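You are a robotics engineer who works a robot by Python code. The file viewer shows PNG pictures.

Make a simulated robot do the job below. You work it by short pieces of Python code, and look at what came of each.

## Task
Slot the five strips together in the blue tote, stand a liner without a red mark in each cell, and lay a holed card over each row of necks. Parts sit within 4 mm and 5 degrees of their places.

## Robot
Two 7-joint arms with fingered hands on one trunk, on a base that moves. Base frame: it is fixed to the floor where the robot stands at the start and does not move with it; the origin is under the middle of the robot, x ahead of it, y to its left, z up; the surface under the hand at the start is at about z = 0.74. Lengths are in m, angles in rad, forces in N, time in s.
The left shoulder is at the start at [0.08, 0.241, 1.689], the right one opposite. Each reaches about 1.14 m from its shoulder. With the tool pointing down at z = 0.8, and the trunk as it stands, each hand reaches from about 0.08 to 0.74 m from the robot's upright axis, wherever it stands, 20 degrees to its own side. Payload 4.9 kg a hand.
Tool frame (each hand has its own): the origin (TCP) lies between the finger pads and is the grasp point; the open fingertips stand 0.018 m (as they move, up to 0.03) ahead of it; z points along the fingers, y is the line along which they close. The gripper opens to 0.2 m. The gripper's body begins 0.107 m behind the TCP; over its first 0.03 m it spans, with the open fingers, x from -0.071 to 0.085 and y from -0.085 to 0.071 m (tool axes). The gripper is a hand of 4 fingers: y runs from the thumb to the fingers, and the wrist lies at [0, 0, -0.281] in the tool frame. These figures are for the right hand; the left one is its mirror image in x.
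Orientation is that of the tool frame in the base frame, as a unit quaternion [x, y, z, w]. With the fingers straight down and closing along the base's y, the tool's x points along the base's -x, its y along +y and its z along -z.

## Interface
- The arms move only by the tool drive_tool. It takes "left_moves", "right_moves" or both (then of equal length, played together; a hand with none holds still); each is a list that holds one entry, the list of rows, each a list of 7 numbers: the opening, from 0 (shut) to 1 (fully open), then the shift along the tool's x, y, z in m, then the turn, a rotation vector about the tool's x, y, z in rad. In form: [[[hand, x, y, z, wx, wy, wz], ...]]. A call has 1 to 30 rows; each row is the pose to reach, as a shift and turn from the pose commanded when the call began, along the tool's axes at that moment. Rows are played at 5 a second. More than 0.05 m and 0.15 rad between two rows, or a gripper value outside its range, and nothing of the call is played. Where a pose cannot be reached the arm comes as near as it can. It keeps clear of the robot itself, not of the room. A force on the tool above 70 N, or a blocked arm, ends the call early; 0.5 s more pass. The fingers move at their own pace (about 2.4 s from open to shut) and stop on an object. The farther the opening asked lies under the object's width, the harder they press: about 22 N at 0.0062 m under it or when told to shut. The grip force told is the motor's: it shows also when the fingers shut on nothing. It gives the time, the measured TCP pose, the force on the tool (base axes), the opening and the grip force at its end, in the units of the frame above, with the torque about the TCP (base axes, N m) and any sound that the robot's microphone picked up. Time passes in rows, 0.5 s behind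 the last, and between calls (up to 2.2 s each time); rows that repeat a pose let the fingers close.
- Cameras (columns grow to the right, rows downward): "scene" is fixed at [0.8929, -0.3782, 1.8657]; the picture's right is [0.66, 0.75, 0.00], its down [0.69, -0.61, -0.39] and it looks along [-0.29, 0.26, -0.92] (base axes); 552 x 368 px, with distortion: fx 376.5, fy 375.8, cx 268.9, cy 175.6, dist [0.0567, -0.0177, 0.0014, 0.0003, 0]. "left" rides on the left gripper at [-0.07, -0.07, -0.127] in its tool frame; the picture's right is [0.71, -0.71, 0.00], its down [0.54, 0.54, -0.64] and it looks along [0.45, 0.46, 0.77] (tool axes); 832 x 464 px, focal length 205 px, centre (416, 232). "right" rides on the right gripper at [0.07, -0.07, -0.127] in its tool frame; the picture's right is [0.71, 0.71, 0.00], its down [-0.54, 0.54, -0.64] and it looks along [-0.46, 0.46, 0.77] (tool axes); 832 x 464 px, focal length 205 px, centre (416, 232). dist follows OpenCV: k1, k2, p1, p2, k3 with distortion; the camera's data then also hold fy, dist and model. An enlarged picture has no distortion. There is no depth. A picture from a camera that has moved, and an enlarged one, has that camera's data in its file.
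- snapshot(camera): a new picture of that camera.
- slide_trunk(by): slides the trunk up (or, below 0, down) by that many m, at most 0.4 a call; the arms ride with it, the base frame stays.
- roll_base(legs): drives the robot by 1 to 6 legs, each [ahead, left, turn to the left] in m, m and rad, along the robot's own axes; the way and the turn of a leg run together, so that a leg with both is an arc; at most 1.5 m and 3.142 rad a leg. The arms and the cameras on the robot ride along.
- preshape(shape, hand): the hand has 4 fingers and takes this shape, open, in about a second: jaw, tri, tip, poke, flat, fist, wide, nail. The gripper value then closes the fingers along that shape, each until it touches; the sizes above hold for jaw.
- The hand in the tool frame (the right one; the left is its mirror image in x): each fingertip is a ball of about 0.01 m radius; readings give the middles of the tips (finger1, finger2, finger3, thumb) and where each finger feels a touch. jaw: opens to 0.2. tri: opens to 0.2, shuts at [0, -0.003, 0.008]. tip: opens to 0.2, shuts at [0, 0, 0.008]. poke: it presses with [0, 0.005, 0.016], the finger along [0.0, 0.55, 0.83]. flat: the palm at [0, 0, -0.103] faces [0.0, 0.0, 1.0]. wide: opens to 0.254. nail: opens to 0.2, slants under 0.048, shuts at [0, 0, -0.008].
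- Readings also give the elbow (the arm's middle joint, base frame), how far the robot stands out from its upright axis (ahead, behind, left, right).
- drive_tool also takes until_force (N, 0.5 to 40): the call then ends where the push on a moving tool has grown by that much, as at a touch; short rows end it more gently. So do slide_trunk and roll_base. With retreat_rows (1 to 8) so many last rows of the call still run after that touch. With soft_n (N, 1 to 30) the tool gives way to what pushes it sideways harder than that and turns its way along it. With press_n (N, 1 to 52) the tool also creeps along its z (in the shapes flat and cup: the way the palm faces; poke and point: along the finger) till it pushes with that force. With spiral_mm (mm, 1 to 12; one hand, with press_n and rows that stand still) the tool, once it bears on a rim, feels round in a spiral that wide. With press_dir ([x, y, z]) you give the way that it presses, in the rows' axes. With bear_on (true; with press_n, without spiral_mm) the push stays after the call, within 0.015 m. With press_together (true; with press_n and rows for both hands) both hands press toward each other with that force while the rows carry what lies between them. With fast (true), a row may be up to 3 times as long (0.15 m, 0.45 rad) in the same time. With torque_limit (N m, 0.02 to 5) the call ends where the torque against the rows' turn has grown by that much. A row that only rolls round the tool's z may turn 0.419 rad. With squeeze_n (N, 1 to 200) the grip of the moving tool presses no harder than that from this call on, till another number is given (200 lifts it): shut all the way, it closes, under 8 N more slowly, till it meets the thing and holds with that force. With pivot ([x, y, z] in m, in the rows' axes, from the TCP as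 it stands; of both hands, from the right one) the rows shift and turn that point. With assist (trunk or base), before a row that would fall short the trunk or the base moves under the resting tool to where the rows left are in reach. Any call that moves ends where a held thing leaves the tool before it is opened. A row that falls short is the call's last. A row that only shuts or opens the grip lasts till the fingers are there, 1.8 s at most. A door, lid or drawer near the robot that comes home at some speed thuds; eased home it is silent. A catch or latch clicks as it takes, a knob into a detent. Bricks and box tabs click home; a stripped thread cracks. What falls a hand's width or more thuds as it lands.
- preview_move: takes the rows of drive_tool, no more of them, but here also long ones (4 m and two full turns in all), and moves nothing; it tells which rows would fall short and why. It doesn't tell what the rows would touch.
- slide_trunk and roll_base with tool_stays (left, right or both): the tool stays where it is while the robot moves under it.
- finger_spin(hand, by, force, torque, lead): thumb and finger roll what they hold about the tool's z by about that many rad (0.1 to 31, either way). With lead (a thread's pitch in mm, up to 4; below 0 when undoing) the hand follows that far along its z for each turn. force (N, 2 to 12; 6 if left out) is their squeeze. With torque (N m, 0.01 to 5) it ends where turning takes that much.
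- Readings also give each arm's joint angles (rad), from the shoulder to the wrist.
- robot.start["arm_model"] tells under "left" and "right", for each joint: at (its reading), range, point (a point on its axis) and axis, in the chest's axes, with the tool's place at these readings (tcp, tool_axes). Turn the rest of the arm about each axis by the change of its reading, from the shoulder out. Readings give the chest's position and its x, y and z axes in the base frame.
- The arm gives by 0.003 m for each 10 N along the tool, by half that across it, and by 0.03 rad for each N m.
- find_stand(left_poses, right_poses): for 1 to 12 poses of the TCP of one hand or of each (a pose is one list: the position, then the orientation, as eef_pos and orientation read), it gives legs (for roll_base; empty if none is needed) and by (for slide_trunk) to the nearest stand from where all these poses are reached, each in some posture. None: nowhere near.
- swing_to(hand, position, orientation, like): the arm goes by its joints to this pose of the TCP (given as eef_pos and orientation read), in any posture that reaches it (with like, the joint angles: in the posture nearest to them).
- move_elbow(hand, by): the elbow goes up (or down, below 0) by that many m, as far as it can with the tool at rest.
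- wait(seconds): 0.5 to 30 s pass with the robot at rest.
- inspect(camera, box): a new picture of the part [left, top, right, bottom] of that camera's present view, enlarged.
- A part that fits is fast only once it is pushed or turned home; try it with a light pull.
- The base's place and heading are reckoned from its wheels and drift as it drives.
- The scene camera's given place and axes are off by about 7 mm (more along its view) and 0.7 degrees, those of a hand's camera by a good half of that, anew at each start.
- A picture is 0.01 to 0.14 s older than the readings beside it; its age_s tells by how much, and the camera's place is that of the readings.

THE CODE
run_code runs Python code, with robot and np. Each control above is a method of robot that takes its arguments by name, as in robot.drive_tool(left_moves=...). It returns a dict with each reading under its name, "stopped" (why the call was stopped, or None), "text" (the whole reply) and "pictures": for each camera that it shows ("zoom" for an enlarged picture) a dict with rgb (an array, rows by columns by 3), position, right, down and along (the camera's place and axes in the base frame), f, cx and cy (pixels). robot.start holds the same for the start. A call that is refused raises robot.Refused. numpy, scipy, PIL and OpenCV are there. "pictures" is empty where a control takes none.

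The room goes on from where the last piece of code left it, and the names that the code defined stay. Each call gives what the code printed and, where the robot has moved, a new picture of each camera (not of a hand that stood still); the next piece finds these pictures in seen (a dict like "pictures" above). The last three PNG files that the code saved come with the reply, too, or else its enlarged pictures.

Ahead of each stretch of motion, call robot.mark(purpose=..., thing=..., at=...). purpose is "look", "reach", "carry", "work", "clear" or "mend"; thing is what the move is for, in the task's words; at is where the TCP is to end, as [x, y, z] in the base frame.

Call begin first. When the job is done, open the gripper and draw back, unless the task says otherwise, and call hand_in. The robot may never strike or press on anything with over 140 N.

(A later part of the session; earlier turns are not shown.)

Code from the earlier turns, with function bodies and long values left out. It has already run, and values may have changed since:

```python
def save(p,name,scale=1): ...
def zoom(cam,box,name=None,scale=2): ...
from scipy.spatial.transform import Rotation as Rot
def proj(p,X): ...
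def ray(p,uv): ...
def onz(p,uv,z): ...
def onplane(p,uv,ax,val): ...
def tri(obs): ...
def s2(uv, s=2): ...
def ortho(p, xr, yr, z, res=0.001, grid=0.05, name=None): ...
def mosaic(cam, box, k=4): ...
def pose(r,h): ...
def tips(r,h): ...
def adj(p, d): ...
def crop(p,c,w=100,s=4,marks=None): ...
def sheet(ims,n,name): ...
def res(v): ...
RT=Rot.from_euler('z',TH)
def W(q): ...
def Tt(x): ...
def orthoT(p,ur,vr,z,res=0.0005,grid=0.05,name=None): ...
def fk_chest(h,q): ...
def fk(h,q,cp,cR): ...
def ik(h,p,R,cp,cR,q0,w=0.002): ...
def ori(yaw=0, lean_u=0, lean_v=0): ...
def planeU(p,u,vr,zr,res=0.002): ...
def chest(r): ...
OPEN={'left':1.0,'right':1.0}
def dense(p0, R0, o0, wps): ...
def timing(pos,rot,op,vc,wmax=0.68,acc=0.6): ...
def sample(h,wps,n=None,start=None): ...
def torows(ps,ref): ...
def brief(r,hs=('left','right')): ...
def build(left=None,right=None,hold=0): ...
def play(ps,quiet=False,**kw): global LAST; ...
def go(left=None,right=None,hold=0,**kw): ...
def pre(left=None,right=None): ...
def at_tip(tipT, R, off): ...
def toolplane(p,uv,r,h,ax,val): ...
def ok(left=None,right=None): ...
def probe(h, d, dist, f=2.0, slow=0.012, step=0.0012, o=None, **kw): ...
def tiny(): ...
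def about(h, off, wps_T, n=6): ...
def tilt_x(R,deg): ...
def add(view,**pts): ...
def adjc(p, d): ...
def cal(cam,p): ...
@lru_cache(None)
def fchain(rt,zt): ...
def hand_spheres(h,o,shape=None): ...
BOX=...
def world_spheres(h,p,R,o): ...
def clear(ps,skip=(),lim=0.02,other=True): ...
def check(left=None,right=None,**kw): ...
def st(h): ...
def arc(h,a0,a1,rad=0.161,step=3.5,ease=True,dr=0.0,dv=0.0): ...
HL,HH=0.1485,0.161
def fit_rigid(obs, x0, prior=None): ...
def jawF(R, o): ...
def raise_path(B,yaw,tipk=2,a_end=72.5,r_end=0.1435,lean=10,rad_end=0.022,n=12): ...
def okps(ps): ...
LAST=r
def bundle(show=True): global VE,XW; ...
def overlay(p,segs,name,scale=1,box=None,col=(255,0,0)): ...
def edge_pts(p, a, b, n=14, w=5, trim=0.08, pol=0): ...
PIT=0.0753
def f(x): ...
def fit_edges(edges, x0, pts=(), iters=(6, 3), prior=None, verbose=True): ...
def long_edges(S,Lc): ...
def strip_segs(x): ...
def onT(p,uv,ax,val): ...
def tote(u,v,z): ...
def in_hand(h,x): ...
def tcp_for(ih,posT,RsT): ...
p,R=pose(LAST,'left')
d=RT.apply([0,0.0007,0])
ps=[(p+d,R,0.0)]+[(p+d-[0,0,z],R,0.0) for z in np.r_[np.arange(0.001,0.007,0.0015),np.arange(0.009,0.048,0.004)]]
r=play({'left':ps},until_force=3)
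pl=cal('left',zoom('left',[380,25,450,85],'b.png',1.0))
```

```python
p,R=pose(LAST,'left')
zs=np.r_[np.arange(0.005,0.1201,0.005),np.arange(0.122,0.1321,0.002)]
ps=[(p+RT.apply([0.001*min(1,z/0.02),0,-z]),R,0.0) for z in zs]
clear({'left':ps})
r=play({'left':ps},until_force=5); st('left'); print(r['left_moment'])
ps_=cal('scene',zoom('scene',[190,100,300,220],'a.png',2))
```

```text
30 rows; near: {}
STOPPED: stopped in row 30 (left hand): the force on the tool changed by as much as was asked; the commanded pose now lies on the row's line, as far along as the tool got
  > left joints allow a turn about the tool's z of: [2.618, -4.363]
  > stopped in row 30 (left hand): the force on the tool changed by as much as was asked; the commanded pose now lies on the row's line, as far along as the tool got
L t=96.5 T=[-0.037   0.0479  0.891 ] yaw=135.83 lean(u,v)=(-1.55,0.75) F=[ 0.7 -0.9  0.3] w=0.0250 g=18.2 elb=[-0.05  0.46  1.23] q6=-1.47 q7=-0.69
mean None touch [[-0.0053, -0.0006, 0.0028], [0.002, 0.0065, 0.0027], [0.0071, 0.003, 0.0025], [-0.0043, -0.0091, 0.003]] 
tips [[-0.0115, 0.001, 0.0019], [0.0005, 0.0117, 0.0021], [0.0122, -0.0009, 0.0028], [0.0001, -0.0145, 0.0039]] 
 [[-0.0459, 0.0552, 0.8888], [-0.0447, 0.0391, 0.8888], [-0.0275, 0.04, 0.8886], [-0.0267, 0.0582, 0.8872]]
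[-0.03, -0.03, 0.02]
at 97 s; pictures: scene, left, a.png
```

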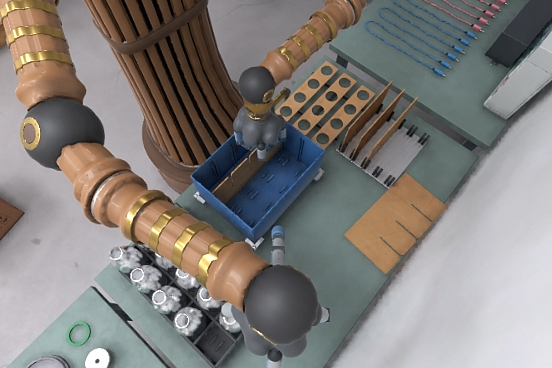

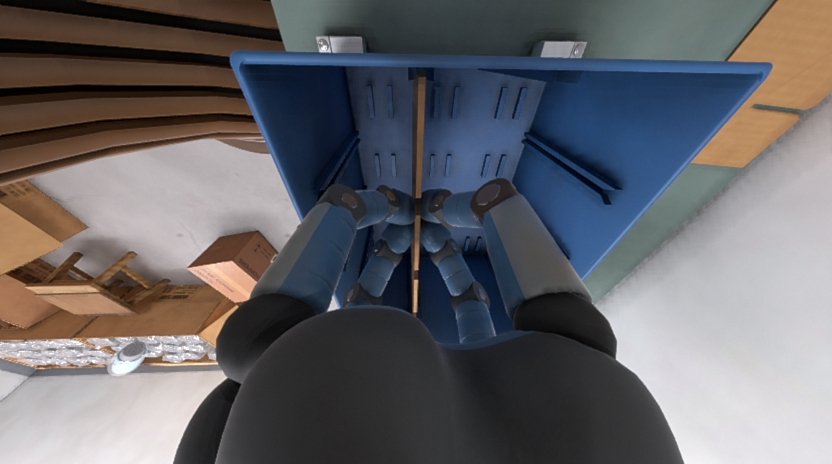

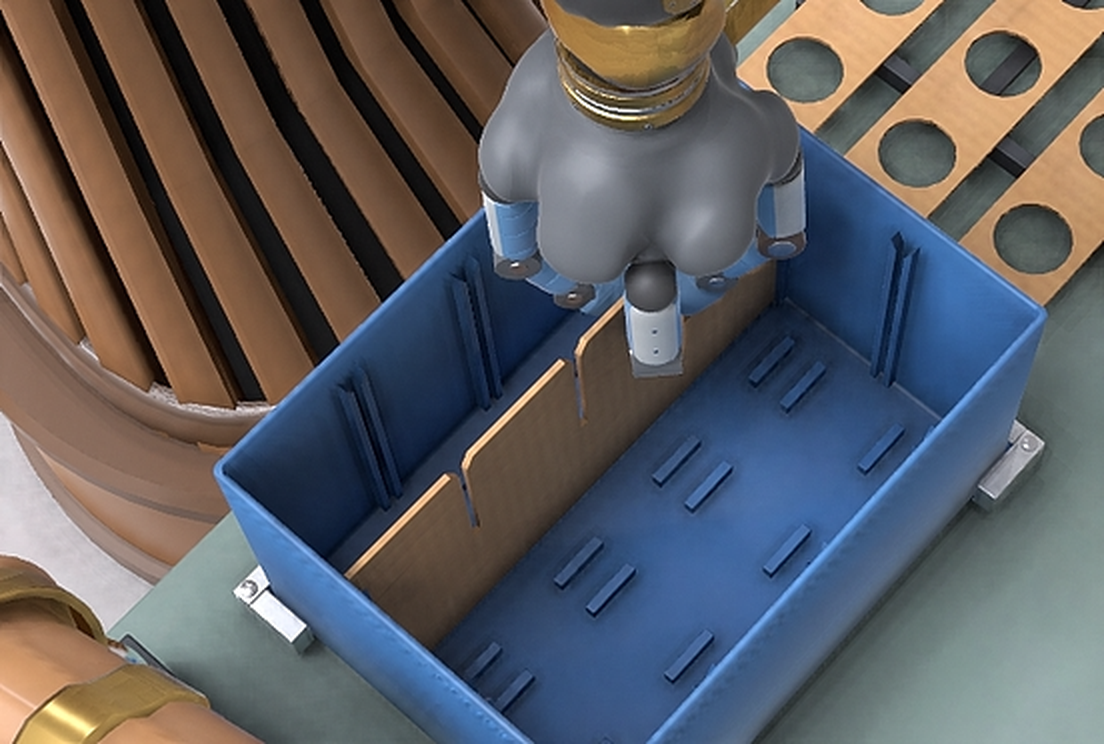

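```python
BOX['long1']=(-0.0385,-0.0325,-0.15,0.148,0.7,0.905)
p,R=pose(LAST,'left')
RF=Rot.from_euler('z',-4.5,degrees=True)*ori(-225,-15)
tgt=W([0.402,0.187,0.80+0.175])
wl=[dict(p=p,o=0.2),dict(p=p+[0,0,0.075],b=0.03),dict(p=W([0.15,0.12,0.99]),R=ori(-226,-5),o=0.4,b=0.08),dict(p=tgt,R=RF,o=0.5)]
check(wl,None,skip=('long1',))
robot.mark(purpose='clear',thing='first long strip',at=[float(a) for a in p+[0,0,0.075]])
r=play({'left':[(p,R,0.2)]*2})
robot.mark(purpose='reach',thing='second long strip',at=[float(a) for a in tgt-[0,0,0.2]])
r=go(wl[1:],None)
r=robot.preshape(shape='flat',hand='left'); LAST=r; OPEN['left']=1.0; brief(r,['left']); st('left')
ms=mosaic('scene',[180,90,460,290],4); save(ms,'a.png')
```

```text
16 rows; near: {('left', 'toteN'): (0.0175, 'f2', 2)}
reach True
  > left joints allow a turn about the tool's z of: [2.618, -4.363]
L t=98.0 T=[-0.0371  0.0479  0.8908] yaw=135.83 lean(u,v)=(-1.55,0.75) F=[ 0.4  0.5 -0.6] w=0.0402 g=0.1 elb=[-0.05  0.46  1.23] q6=-1.47 q7=-0.69
  > left joints allow a turn about the tool's z of: [1.396, -4.887]
L t=101.2 T=[0.4034 0.1882 0.9768] yaw=131.57 lean(u,v)=(-14.84,0.83) F=[ 0.7  0.2 -0.8] w=0.0986 g=0.0 elb=[0.   0.44 1.34] q6=-1.18 q7=-1.62
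L t=102.1 T=[0.4033 0.1879 0.9763] yaw=131.57 lean(u,v)=(-14.84,0.83) F=[1.1 0.3 0.4] w=0.1956 g=0.0 elb=[0.   0.44 1.34] q6=-1.18 q7=-1.62
mean None touch None 
tips [[-0.0347, 0.0045, 0.0191], [0.0012, 0.0345, 0.0192], [0.0356, 0.0038, 0.0191], [0.001, 0.0245, -0.0081]] 
 [[0.3831, 0.211, 0.9509], [0.3836, 0.1643, 0.9516], [0.4278, 0.1582, 0.9634], [0.3839, 0.1713, 0.9798]]
at 102 s; pictures: scene, left, a.png
```

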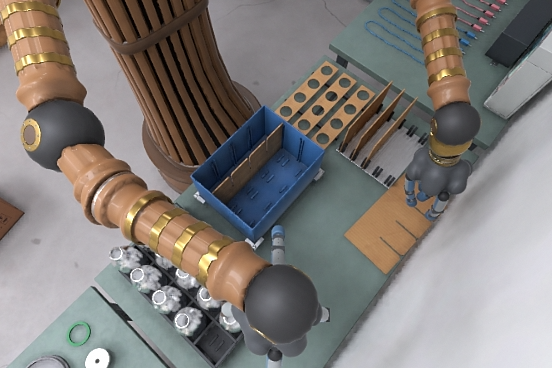

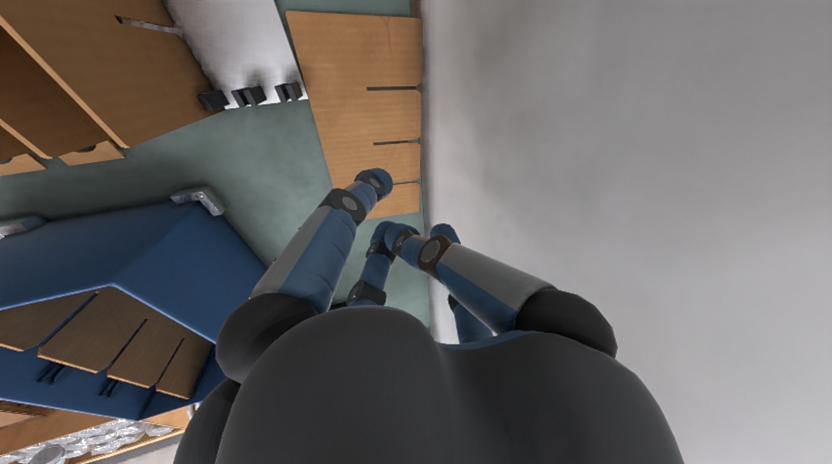

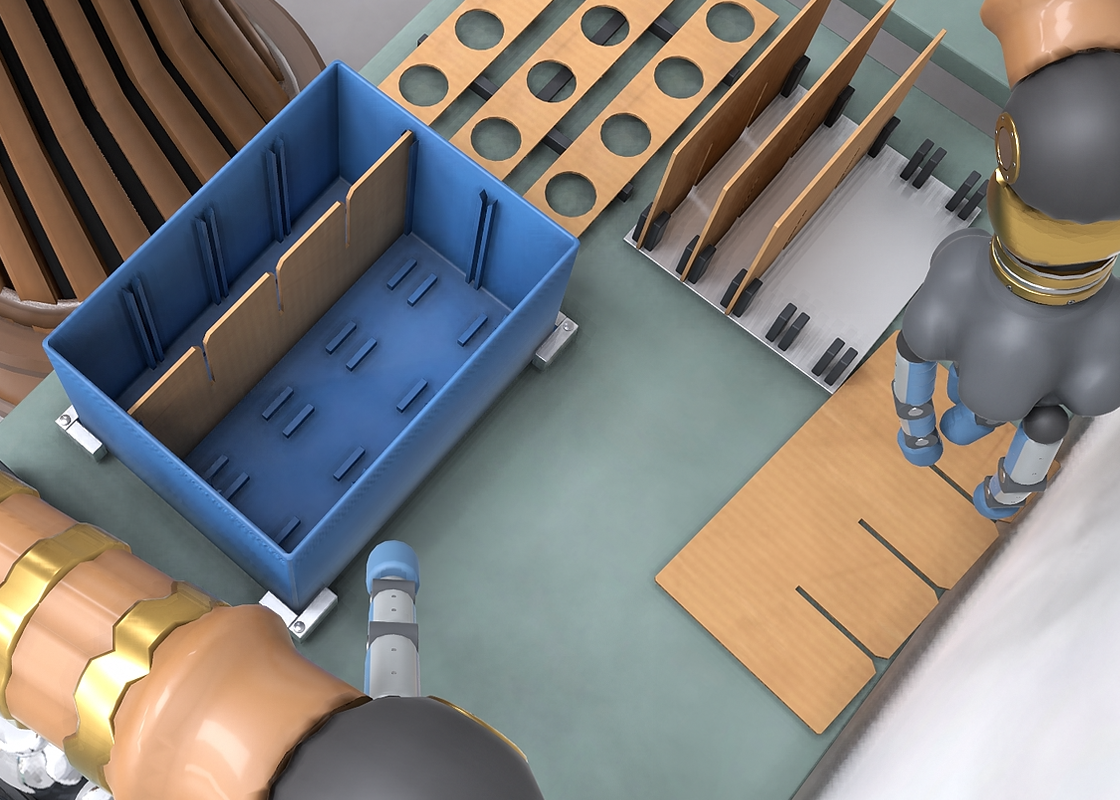

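```python
r=robot.slide_trunk(by=-0.18); LAST=r; brief(r); st('left')
p,R=pose(LAST,'left'); z0=Tt(tips(LAST,'left'))[:2,2].min()
d=np.array([-0.012,0,-(z0-0.7535)]); L_=np.linalg.norm(d)
r=probe('left',RT.apply(d),L_+0.004,f=2.0,slow=0.011); st('left')
```

```text
L t=104.8 T=[0.402  0.1888 0.7961] yaw=131.45 lean(u,v)=(-14.78,0.95) F=[ 0.   0.  -0.3] w=0.0002 g=0.0 elb=[0.01 0.44 1.16] q6=-1.17 q7=-1.63
R t=104.8 T=[ 0.2945 -0.2788  0.9668] yaw=-51.76 lean(u,v)=(0.53,0.23) F=[-0.4  0.5 -0.2] w=0.0457 g=0.1 elb=[-0.12 -0.3   1.18] q6=-1.81 q7=-0.52
mean None touch None 
tips [[-0.032, 0.0052, 0.0193], [0.0012, 0.0345, 0.0192], [0.0319, 0.0042, 0.0198], [-0.0001, 0.0269, -0.009]] 
 [[0.3831, 0.2094, 0.7708], [0.3823, 0.1651, 0.7714], [0.424, 0.1615, 0.7819], [0.3799, 0.1715, 0.7998]]
STOPPED: stopped in row 11 (left hand): the force on the tool changed by as much as was asked; the commanded pose now lies on the row's line, as far along as the tool got
  > left joints allow a turn about the tool's z of: [1.396, -4.887]
  > stopped in row 11 (left hand): the force on the tool changed by as much as was asked; the commanded pose now lies on the row's line, as far along as the tool got
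L t=107.4 T=[0.3932 0.1885 0.7812] yaw=131.47 lean(u,v)=(-14.88,1.00) F=[ 0.6 -0.5  0.9] w=0.0002 g=0.0 elb=[-0.    0.45  1.15] q6=-1.16 q7=-1.61
mean None touch [None, [-0.0028, 0.0382, 0.0213], None, None] 
tips [[-0.032, 0.0052, 0.0193], [0.0001, 0.0343, 0.0202], [0.0319, 0.0042, 0.0198], [-0.0002, 0.026, -0.0081]] 
 [[0.3743, 0.2091, 0.7558], [0.3732, 0.1658, 0.7554], [0.4152, 0.1612, 0.767], [0.3719, 0.1719, 0.7842]]
at 108 s; pictures: scene, right, left
```

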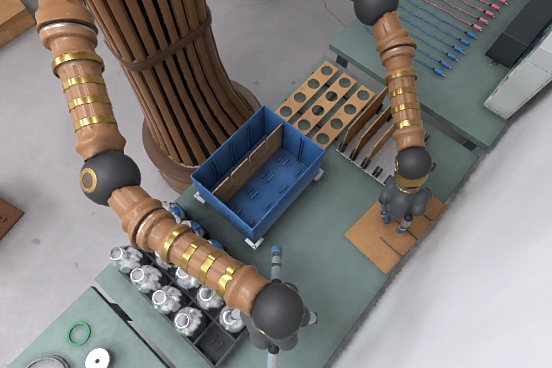

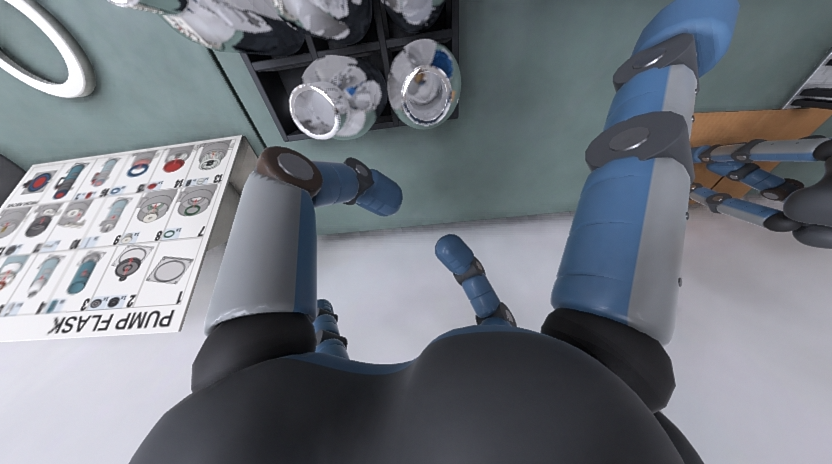

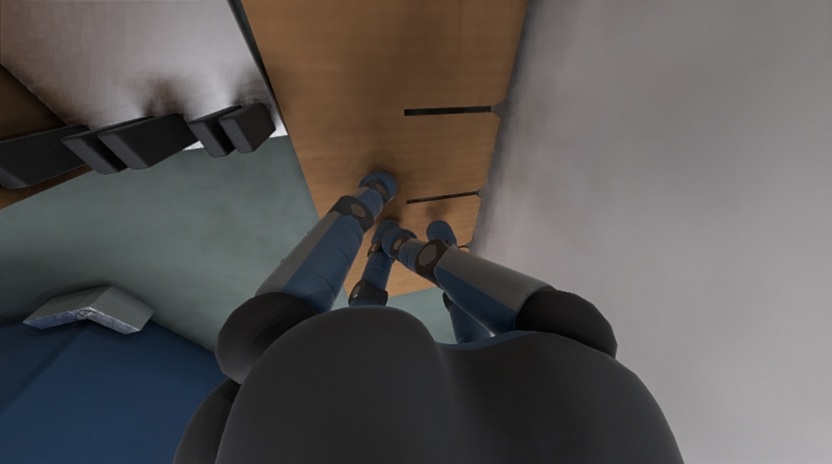

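```python
p,R=pose(LAST,'left')
w=[dict(p=p+RT.apply([0,-0.10,0]),v=0.06)]
print(ok(left=w))
robot.mark(purpose='work',thing='second long strip',at=[float(x) for x in w[-1]['p']])
ps=build(left=w); ps['left']=[(p,R,1.0)]*3+ps['left']
r=play(ps,press_n=5.0,press_dir=[float(x) for x in R.inv().apply([0,0,-1])]); st('left')
ms=mosaic('scene',[280,150,460,310],4); orthoT(cal('scene',ms),(0.1,0.52),(-0.2,0.42),0.7435,res=0.0007,name='a.png');
```

```text
True
  > left joints allow a turn about the tool's z of: [1.396, -4.712]
L t=110.4 T=[0.3943 0.0885 0.7797] yaw=131.55 lean(u,v)=(-14.68,0.88) F=[0.4 0.7 4.9] w=0.1954 g=0.0 elb=[-0.    0.34  1.16] q6=-1.15 q7=-1.62
mean None touch [[-0.0349, 0.014, 0.0276], [-0.0039, 0.0377, 0.0245], None, None] 
tips [[-0.0313, 0.0085, 0.0176], [0.0007, 0.0335, 0.0188], [0.0319, 0.0042, 0.0198], [-0.0003, 0.0274, -0.0091]] 
 [[0.3728, 0.1064, 0.7556], [0.3749, 0.0658, 0.7555], [0.4163, 0.0613, 0.7654], [0.3716, 0.071, 0.7834]]
at 110 s; pictures: scene, left, a.png
```

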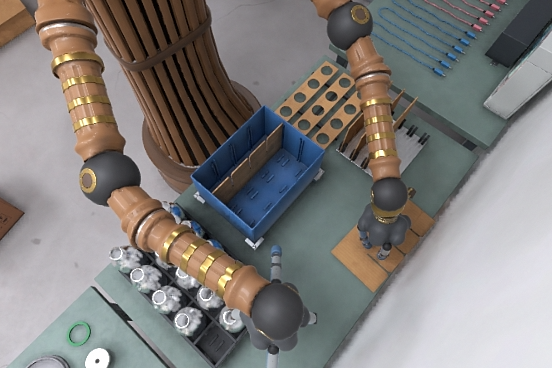

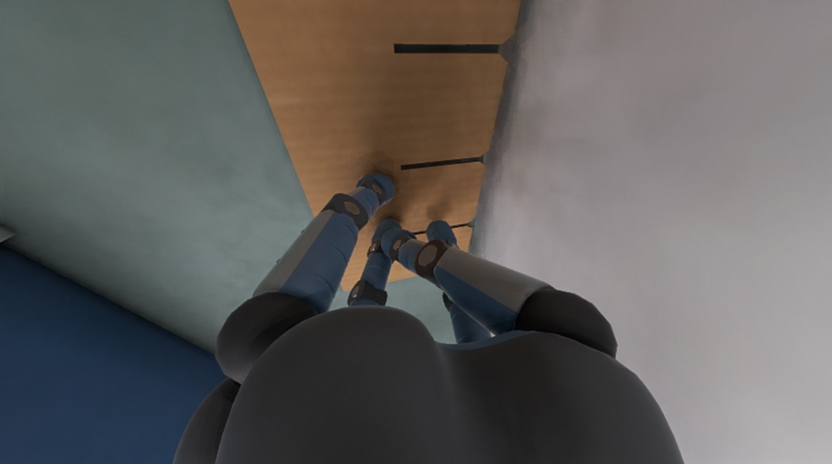

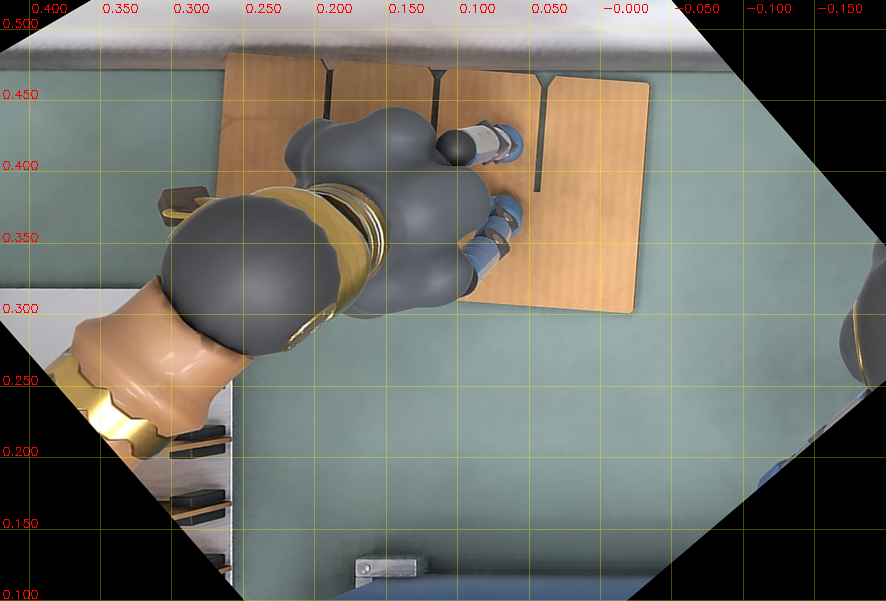

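```python
p,R=pose(LAST,'left'); NO=np.mean(LAST['left_fingertips'][:2],0); c=Tt(p+R.apply(NO))
w=about('left',NO,[(c+[0,-0.036,0],R,dict(v=0.05)),(c+[-0.075,-0.085,0],Rot.from_euler('z',-2,degrees=True)*ori(-225,-3),dict(v=0.05))],n=4)
print(ok(left=w))
robot.mark(purpose='work',thing='second long strip',at=[float(x) for x in w[-1]['p']])
ps=build(left=w); ps['left']=[(p,R,1.0)]*1+ps['left']
r=play(ps,press_n=8.0,press_dir=[float(x) for x in R.inv().apply([0,0,-1])]); st('left')
ms=mosaic('scene',[270,150,450,320],4); orthoT(cal('scene',ms),(0.1,0.52),(-0.2,0.42),0.7435,res=0.0007,name='a.png');
```

```text
True
  > left hand out of reach, approached as far as the arm can: row 14 (row 14: the arm is stretched; short by 0.005 m and 0.017 rad)
  > left joints allow a turn about the tool's z of: [0.175, -0.175]
L t=113.7 T=[0.3293 0.0029 0.7754] yaw=132.84 lean(u,v)=(-3.74,0.25) F=[ 1.  -0.   3.9] w=0.0002 g=0.1 elb=[-0.04  0.21  1.17] q6=-1.26 q7=-1.75
mean None touch [[-0.0379, 0.005, 0.0294], None, None, None] 
tips [[-0.0338, 0.0062, 0.0192], [0.0009, 0.0332, 0.0188], [0.0319, 0.0042, 0.0198], [-0.0001, 0.0252, -0.0092]] 
 [[0.3031, 0.0234, 0.7544], [0.3068, -0.0204, 0.7552], [0.3491, -0.0235, 0.757], [0.3101, -0.0141, 0.7834]]
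at 114 s; pictures: scene, left, a.png
```

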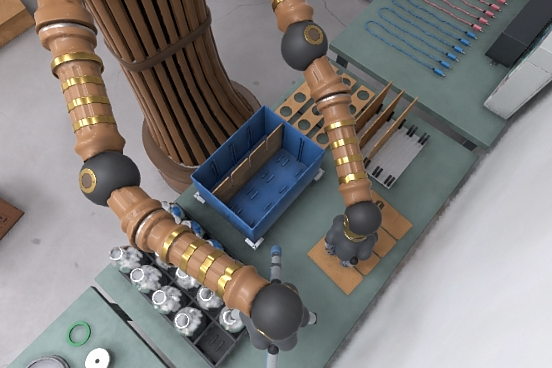

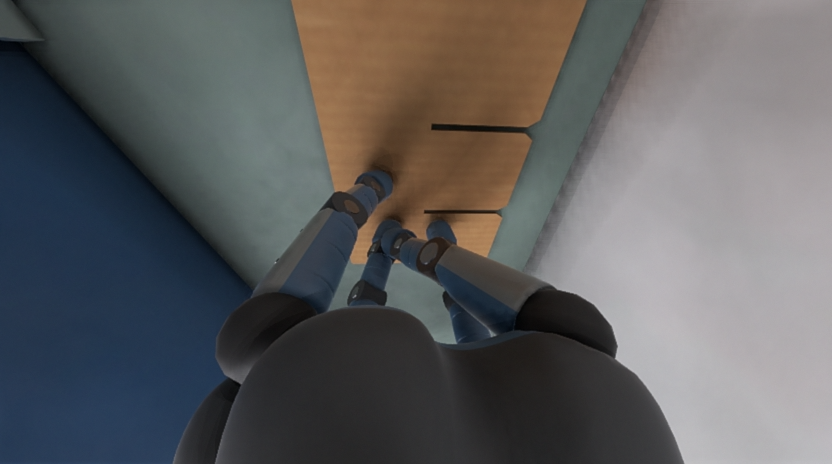

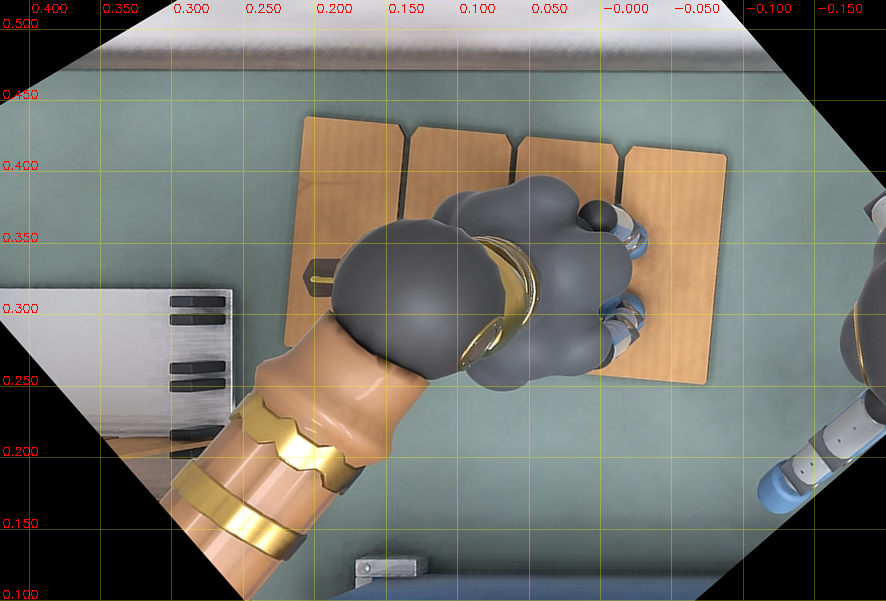

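```python
p,R=pose(LAST,'left')
w=[dict(p=p+RT.apply([-0.10,-0.045,0]),v=0.06)]
check(w,None)
robot.mark(purpose='work',thing='second long strip',at=[float(x) for x in w[-1]['p']])
r=go(left=w,press_n=8.0,press_dir=[float(x) for x in R.inv().apply([0,0,-1])]); st('left')
ms=mosaic('scene',[250,150,450,320],4); orthoT(cal('scene',ms),(0.1,0.52),(-0.2,0.42),0.7435,res=0.0005,name='a.png');
```

```text
10 rows; near: {('left', 'table'): (0.0116, 'tip2', 0), ('left', 'brR'): (0.0091, 'tip1', 9), ('left', 'toteF'): (0.0199, 'tip1', 9)}
reach True
  > left joints allow a turn about the tool's z of: [1.745, -4.538]
L t=116.2 T=[ 0.226  -0.0381  0.7749] yaw=132.84 lean(u,v)=(-4.00,0.25) F=[2.1 0.8 6.6] w=0.1956 g=0.1 elb=[-0.02  0.31  1.13] q6=-1.40 q7=-1.29
mean None touch [[-0.0343, 0.0059, 0.0285], [-0.0046, 0.035, 0.0231], None, None] 
tips [[-0.0302, 0.004, 0.0185], [0.0011, 0.0319, 0.0178], [0.0319, 0.0042, 0.0198], [-0.0001, 0.0252, -0.0092]] 
 [[0.2039, -0.0188, 0.7547], [0.2046, -0.0607, 0.7557], [0.2459, -0.0645, 0.7566], [0.2068, -0.0551, 0.7829]]
at 116 s; pictures: scene, left, a.png
```

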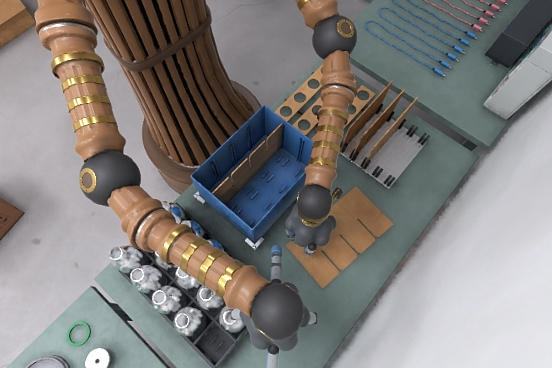

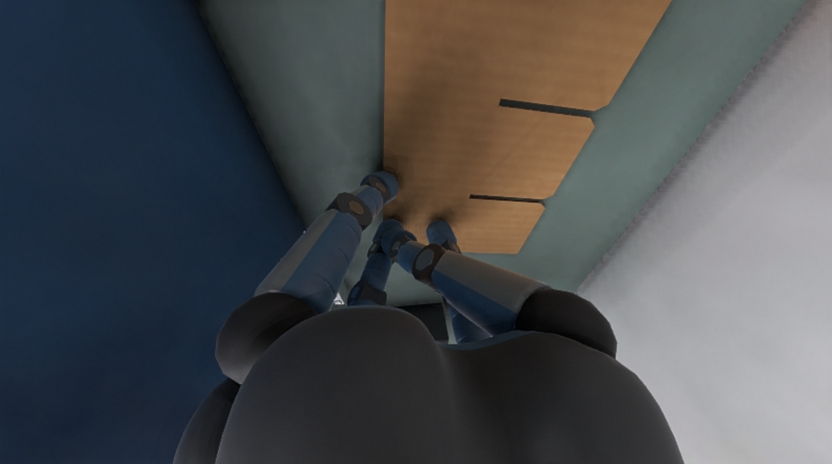

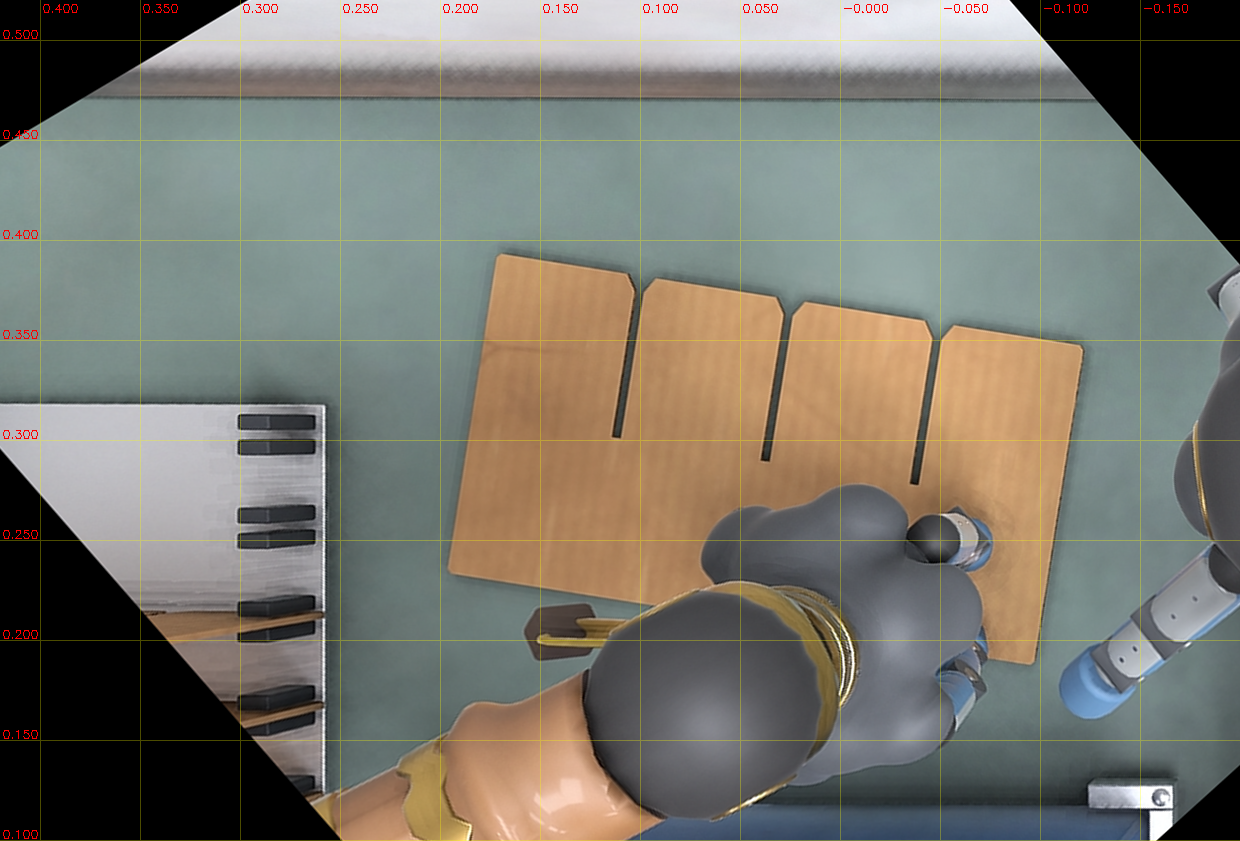

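```python
p,R=pose(LAST,'left'); NO=np.array([-0.0155,0.0195,0.0193])
R1=Rot.from_euler('z',-7,degrees=True)*ori(-225,-6)
q=at_tip([0.327,0.082,0.7555+0.007],R1,NO)
w=[dict(p=p+[0,0,0.018],b=0.015),dict(p=q+[0,0,0.012],R=R1,b=0.012),dict(p=q)]
print(ok(left=w+[dict(p=q-[0,0,0.012])]))
robot.mark(purpose='reach',thing='second long strip',at=[float(x) for x in q-[0,0,0.007]])
r=go(left=w,quiet=True); z0=Tt(tips(LAST,'left'))[:2,2].min()
r=probe('left',[0,0,-1],z0-0.7505,f=2.5,slow=0.02,step=0.0015); st('left')
p,R=pose(LAST,'left'); c=Tt(p+R.apply(NO))
w=about('left',NO,[(c+[-0.07,-0.052,0],Rot.from_euler('z',-2,degrees=True)*ori(-225,-4),dict(v=0.06)),(c+[-0.122,-0.055,0],Rot.from_euler('z',2,degrees=True)*ori(-225,-4),dict(v=0.05))],n=4)
print(ok(left=w))
robot.mark(purpose='work',thing='second long strip',at=[float(x) for x in w[-1]['p']])
ps=build(left=w); ps['left']=[(p,R,1.0)]*2+ps['left']
r=play(ps,press_n=8.0,press_dir=[float(x) for x in R.inv().apply([0,0,-1])]); st('left')
ms=mosaic('scene',[240,150,420,310],4); orthoT(cal('scene',ms),(0.1,0.42),(-0.2,0.3),0.7435,res=0.0005,name='a.png');
```

```text
True
STOPPED: stopped in row 5 (left hand): the force on the tool changed by as much as was asked; the commanded pose now lies on the row's line, as far along as the tool got
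  > left joints allow a turn about the tool's z of: [1.222, -4.887]
  > stopped in row 5 (left hand): the force on the tool changed by as much as was asked; the commanded pose now lies on the row's line, as far along as the tool got
L t=120.1 T=[0.3477 0.082  0.7771] yaw=128.19 lean(u,v)=(-5.72,0.61) F=[-0.1  0.   1.4] w=0.0000 g=0.1 elb=[-0.01  0.33  1.15] q6=-1.31 q7=-1.71
mean None touch [None, [-0.0017, 0.0376, 0.0136], None, None] 
tips [[-0.0319, 0.0056, 0.0183], [0.0014, 0.0372, 0.0202], [0.0319, 0.0042, 0.0198], [0.0003, 0.0238, -0.0067]] 
 [[0.3256, 0.1034, 0.7563], [0.3214, 0.0577, 0.7544], [0.3659, 0.0541, 0.7593], [0.3286, 0.0671, 0.7821]]
True
  > left joints allow a turn about the tool's z of: [1.745, -4.538]
L t=123.6 T=[0.2271 0.0288 0.7739] yaw=137.45 lean(u,v)=(-4.12,0.65) F=[ 1.8 -0.3  6.2] w=0.0000 g=0.0 elb=[-0.02  0.38  1.11] q6=-1.46 q7=-1.22
mean None touch [None, [-0.0026, 0.035, 0.0251], None, None] 
tips [[-0.0234, 0.0055, 0.0159], [0.0025, 0.033, 0.0196], [0.0319, 0.0042, 0.0198], [-0.0001, 0.0245, -0.0081]] 
 [[0.2074, 0.0404, 0.7564], [0.208, 0.0026, 0.7532], [0.2491, 0.0039, 0.7559], [0.2099, 0.0109, 0.781]]
at 124 s; pictures: scene, left, a.png
```

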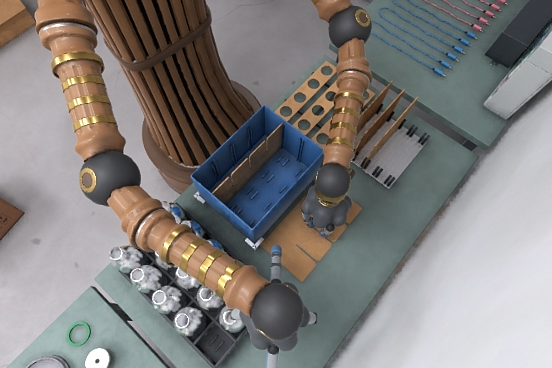

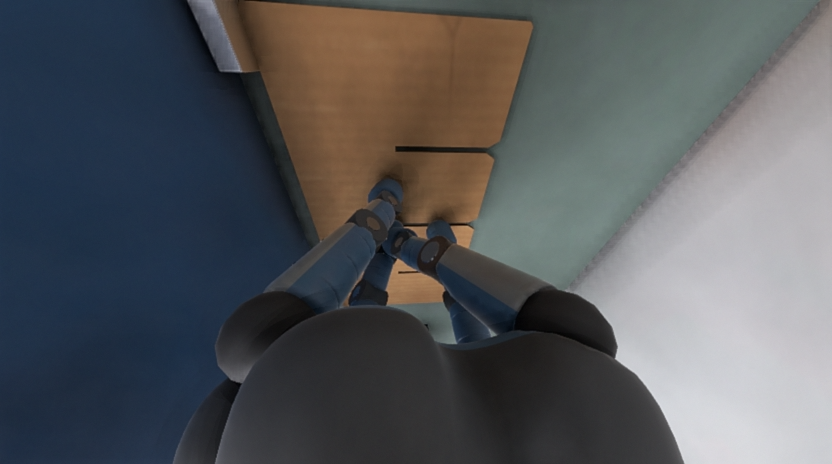

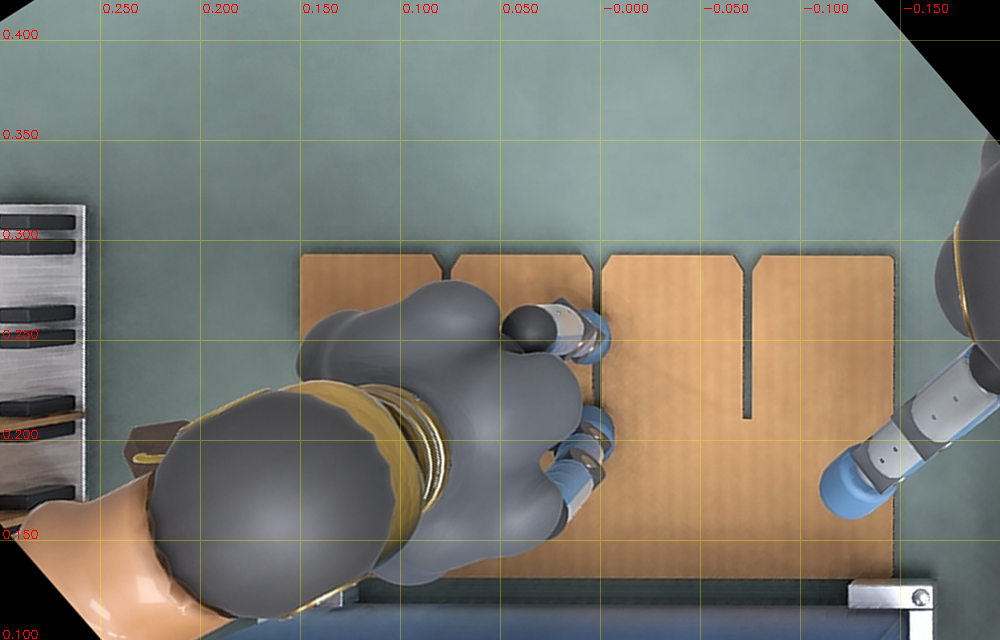

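```python
p,R=pose(LAST,'left')
RN=tilt_x(ori(-52),6.0); FN=np.array([0,0.032,-0.008])
pa=at_tip([0.3065,-0.108,0.7502+0.012],RN,FN)
wl=[dict(p=p+[0,0,0.03],b=0.02),dict(p=W([0.25,0.115,0.895]),R=ori(-225,0))]
check(wl,None,skip=('table','brR','brL'))
robot.mark(purpose='clear',thing='second long strip',at=[float(x) for x in wl[-1]['p']])
r=go(wl,None,quiet=True)
r=robot.preshape(shape='jaw',hand='left'); LAST=r; OPEN['left']=1.0
wr=[dict(p=W([0.28,-0.135,0.95]),R=RN,b=0.05),dict(p=pa)]
wl=[dict(p=W([0.25,0.11,0.89]),o=0.466)]
check(wl,wr)
```

```text
5 rows; near: {('left', 'toteF'): (0.0177, 'tip2', 0)}
reach True
9 rows; near: {'hands': (0.0485, 'f1', 'tip0', 4), ('right', 'table'): (0.0116, 'tip1', 8)}
reach True
at 126 s; pictures: scene, left
```

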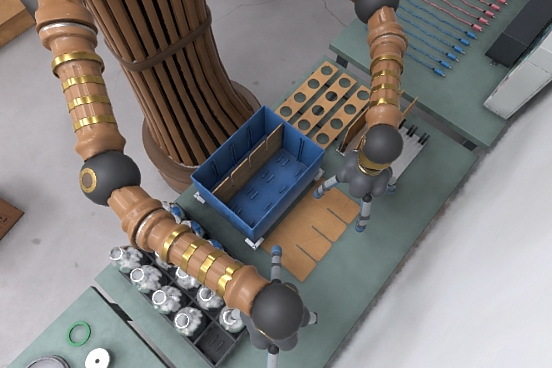

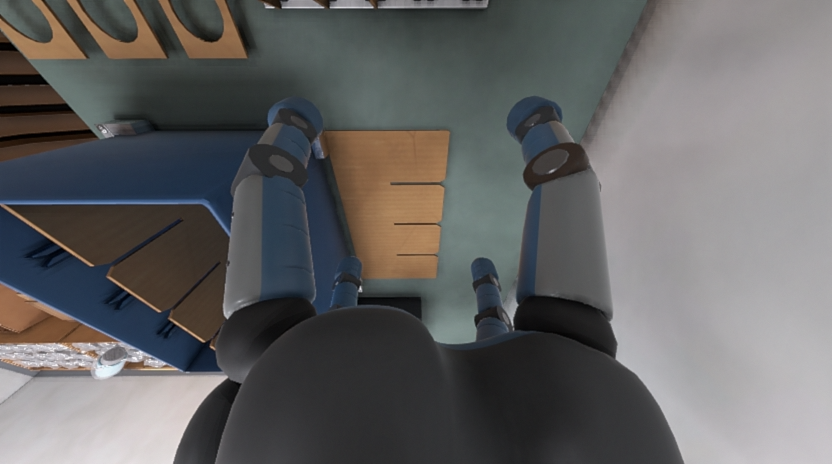

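```python
robot.mark(purpose='reach',thing='second long strip',at=[float(x) for x in pa-[0,0,0.012]])
r=go(wl,wr,quiet=True); c=Tt(tips(r,'right'))[1]; print(c)
r=probe('right',RT.apply([0.305-c[0],0,-(c[2]-0.7495)]),c[2]-0.7502+0.004,f=1.8,slow=0.009,step=0.0015); st('right')
p,R=pose(LAST,'right'); c=Tt(tips(r,'right'))[1]; du=0.2962-c[0]
robot.mark(purpose='work',thing='second long strip',at=[float(x) for x in p+RT.apply([du,0,0])])
ps=[(p,R,OPEN['right'])]*1+[(p+RT.apply([du,0,0])*t,R,OPEN['right']) for t in np.linspace(0,1,6)[1:]]
ps+=[ps[-1]]*3
r=play({'right':ps},press_n=4,press_dir=[float(x) for x in R.inv().apply([0,0,-1])]); st('right')
```

```text
[ 0.3044 -0.1062  0.7602]
STOPPED: stopped in row 8 (right hand): the force on the tool changed by as much as was asked; the commanded pose now lies on the row's line, as far along as the tool got
  > right joints allow a turn about the tool's z of: [3.491, -2.618]
  > stopped in row 8 (right hand): the force on the tool changed by as much as was asked; the commanded pose now lies on the row's line, as far along as the tool got
R t=131.3 T=[ 0.2812 -0.128   0.7439] yaw=-51.97 lean(u,v)=(4.79,4.02) F=[-1.4  0.2  1.9] w=0.0465 g=0.0 elb=[-0.1  -0.19  1.09] q6=-1.57 q7=-0.39
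mean None touch [None, [-0.0004, 0.0319, 0.0012], None, None] 
tips [[0.1439, 0.0002, -0.0115], [0.0011, 0.0313, -0.008], [-0.1464, 0.0002, -0.0132], [0.0001, -0.0319, -0.0083]] 
 [[0.1936, -0.0137, 0.7548], [0.3057, -0.1074, 0.7484], [0.3727, -0.2422, 0.7575], [0.2568, -0.1468, 0.7556]]
  > right joints allow a turn about the tool's z of: [3.665, -2.618]
R t=133.4 T=[ 0.2751 -0.1293  0.7456] yaw=-52.19 lean(u,v)=(4.32,3.88) F=[ 5.7 -1.4  4.8] w=0.0491 g=0.1 elb=[-0.11 -0.2   1.08] q6=-1.59 q7=-0.36
mean [ 5.4873 -0.925   4.75  ] touch [None, [0.0014, 0.0306, 0.0018], None, None] 
tips [[0.1439, 0.0002, -0.0115], [-0.0025, 0.0334, -0.007], [-0.1464, 0.0002, -0.0132], [0.0001, -0.0319, -0.0083]] 
 [[0.1878, -0.0148, 0.756], [0.3034, -0.1104, 0.7492], [0.3661, -0.2439, 0.7598], [0.2506, -0.1481, 0.7571]]
at 133 s; pictures: scene, right, left
```

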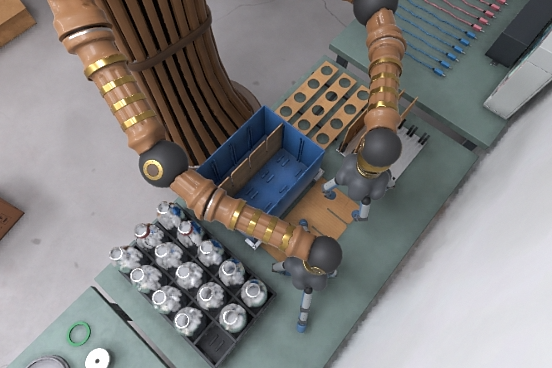

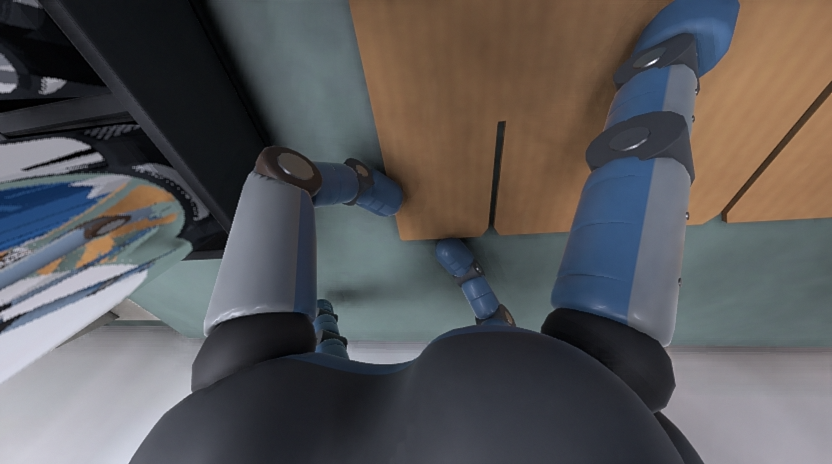

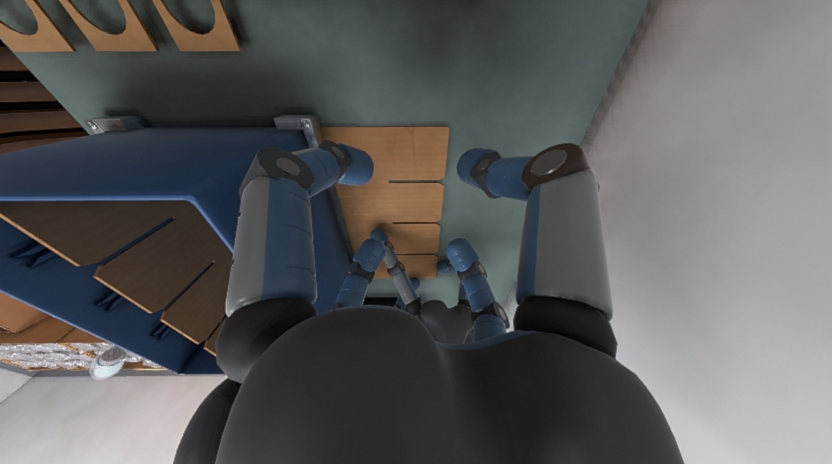

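```python
ps=arc('right',0,37,step=3.0,dr=0.0022); ps+=[ps[-1]]*2
clear({'right':ps},skip=('table',))
robot.mark(purpose='work',thing='second long strip',at=[float(x) for x in ps[-1][0]])
r=play({'right':ps}); st('right')
p=zoom('left',[300,80,560,330],'a.png',1.5); pl=cal('left',p)
```

```text
15 rows; near: {}
  > right joints allow a turn about the tool's z of: [3.84, -2.793]
R t=136.6 T=[ 0.2441 -0.1273  0.8464] yaw=-52.29 lean(u,v)=(4.43,3.82) F=[ 7.1 -0.5  6.7] w=0.0425 g=0.0 elb=[-0.13 -0.25  1.09] q6=-1.83 q7=-0.24
mean [8.164  0.9543 6.47  ] touch [None, [0.0062, 0.0252, 0.002], None, None] 
tips [[0.1439, 0.0002, -0.0115], [0.0012, 0.0311, -0.0083], [-0.1464, 0.0002, -0.0132], [0.0001, -0.0319, -0.0083]] 
 [[0.157, -0.0126, 0.857], [0.2685, -0.1069, 0.8515], [0.3349, -0.2421, 0.8603], [0.2195, -0.1461, 0.8579]]
at 137 s; pictures: scene, right, a.png
```

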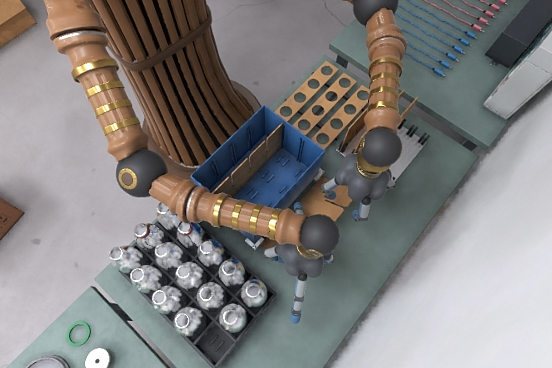

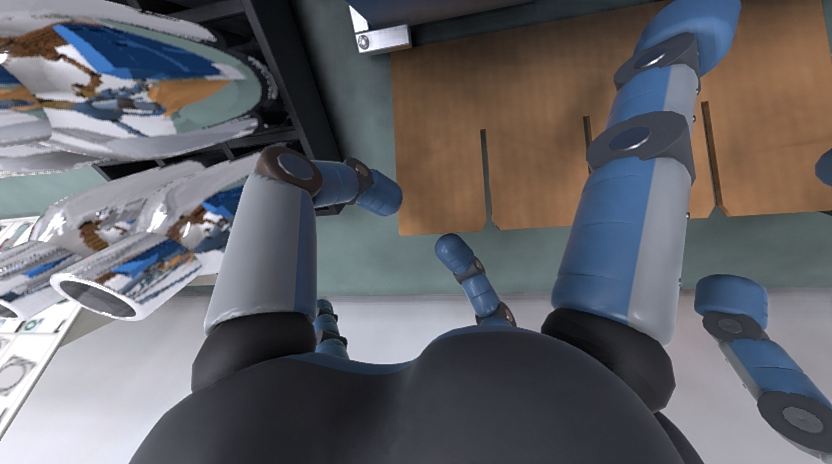

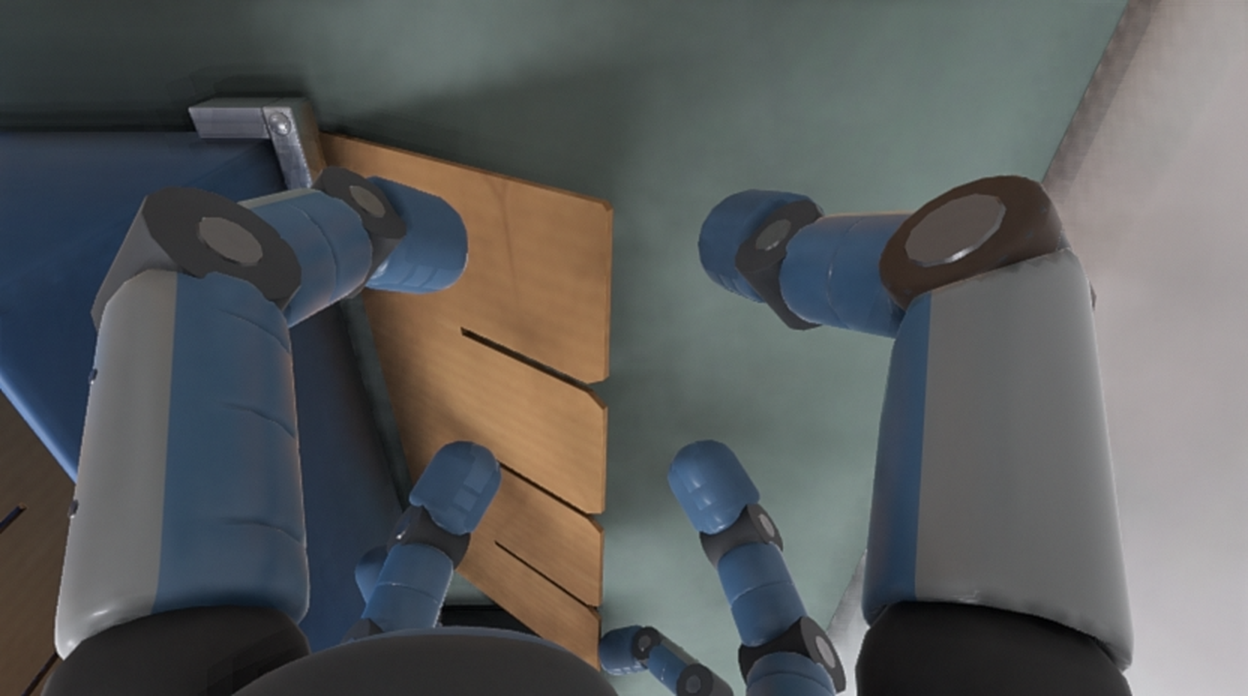

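```python
pr=cal('right',seen['right']); t_=-0.0015
obs=[(pl,s2(uv,1.5),l) for uv,l in (((322,132),(t_,HL,0)),((611,206),(t_,HL,HH)),((462,330),(t_,PIT,0.0805)),((496,542),(t_,-PIT,0.0805)))]
obs+=[(pr,np.array(uv,float),l) for uv,l in (((390,53),(t_,-HL,0)),((399,235),(t_,-HL,HH)),((483,129),(t_,-PIT,0.0805)),((586,116),(t_,0,0.0805)),((705,101),(t_,PIT,0.0805)))]
so,sR=fit_rigid(obs,np.array([0.13,0.0,0.742,0,0.92,0])); print(so,sR.as_euler('yxz',degrees=True))
yw=sR.as_euler('yxz',degrees=True)[2]
RG=Rot.from_euler('z',yw,degrees=True)*ori(-225,8); o1=0.466
E=so+sR.apply([0,PIT,HH]); print(E); Fo=jawF(RG,o1); du=Rot.from_euler('z',yw,degrees=True).apply([1,0,0])
q1=at_tip(E+du*0.022+[0,0.002,0.02],RG,Fo); q2=at_tip(E+du*0.018+[0,0.002,-0.021],RG,Fo); q3=at_tip(E+du*0.001+[0,0.002,-0.021],RG,Fo)
wl=[dict(p=q1,R=RG,o=o1,b=0.01),dict(p=q2,b=0.008,v=0.08),dict(p=q3,v=0.03)]
check(wl,None)
```

```text
res mm [ 0.1 -0.5 -1.6 -0.4  1.5  0.2  1.7 -0.8 -0.6 -0.6 -1.   0.  -0.5  0.3  0.2  0.1  0.3 -0. ]
[0.1346 0.0028 0.7394] [50.3678  0.1455  0.0259]
[0.2586 0.0779 0.8423]
8 rows; near: {'hands': (0.0215, 'f1', 'tip0', 7)}
reach True
at 137 s; pictures: scene
```

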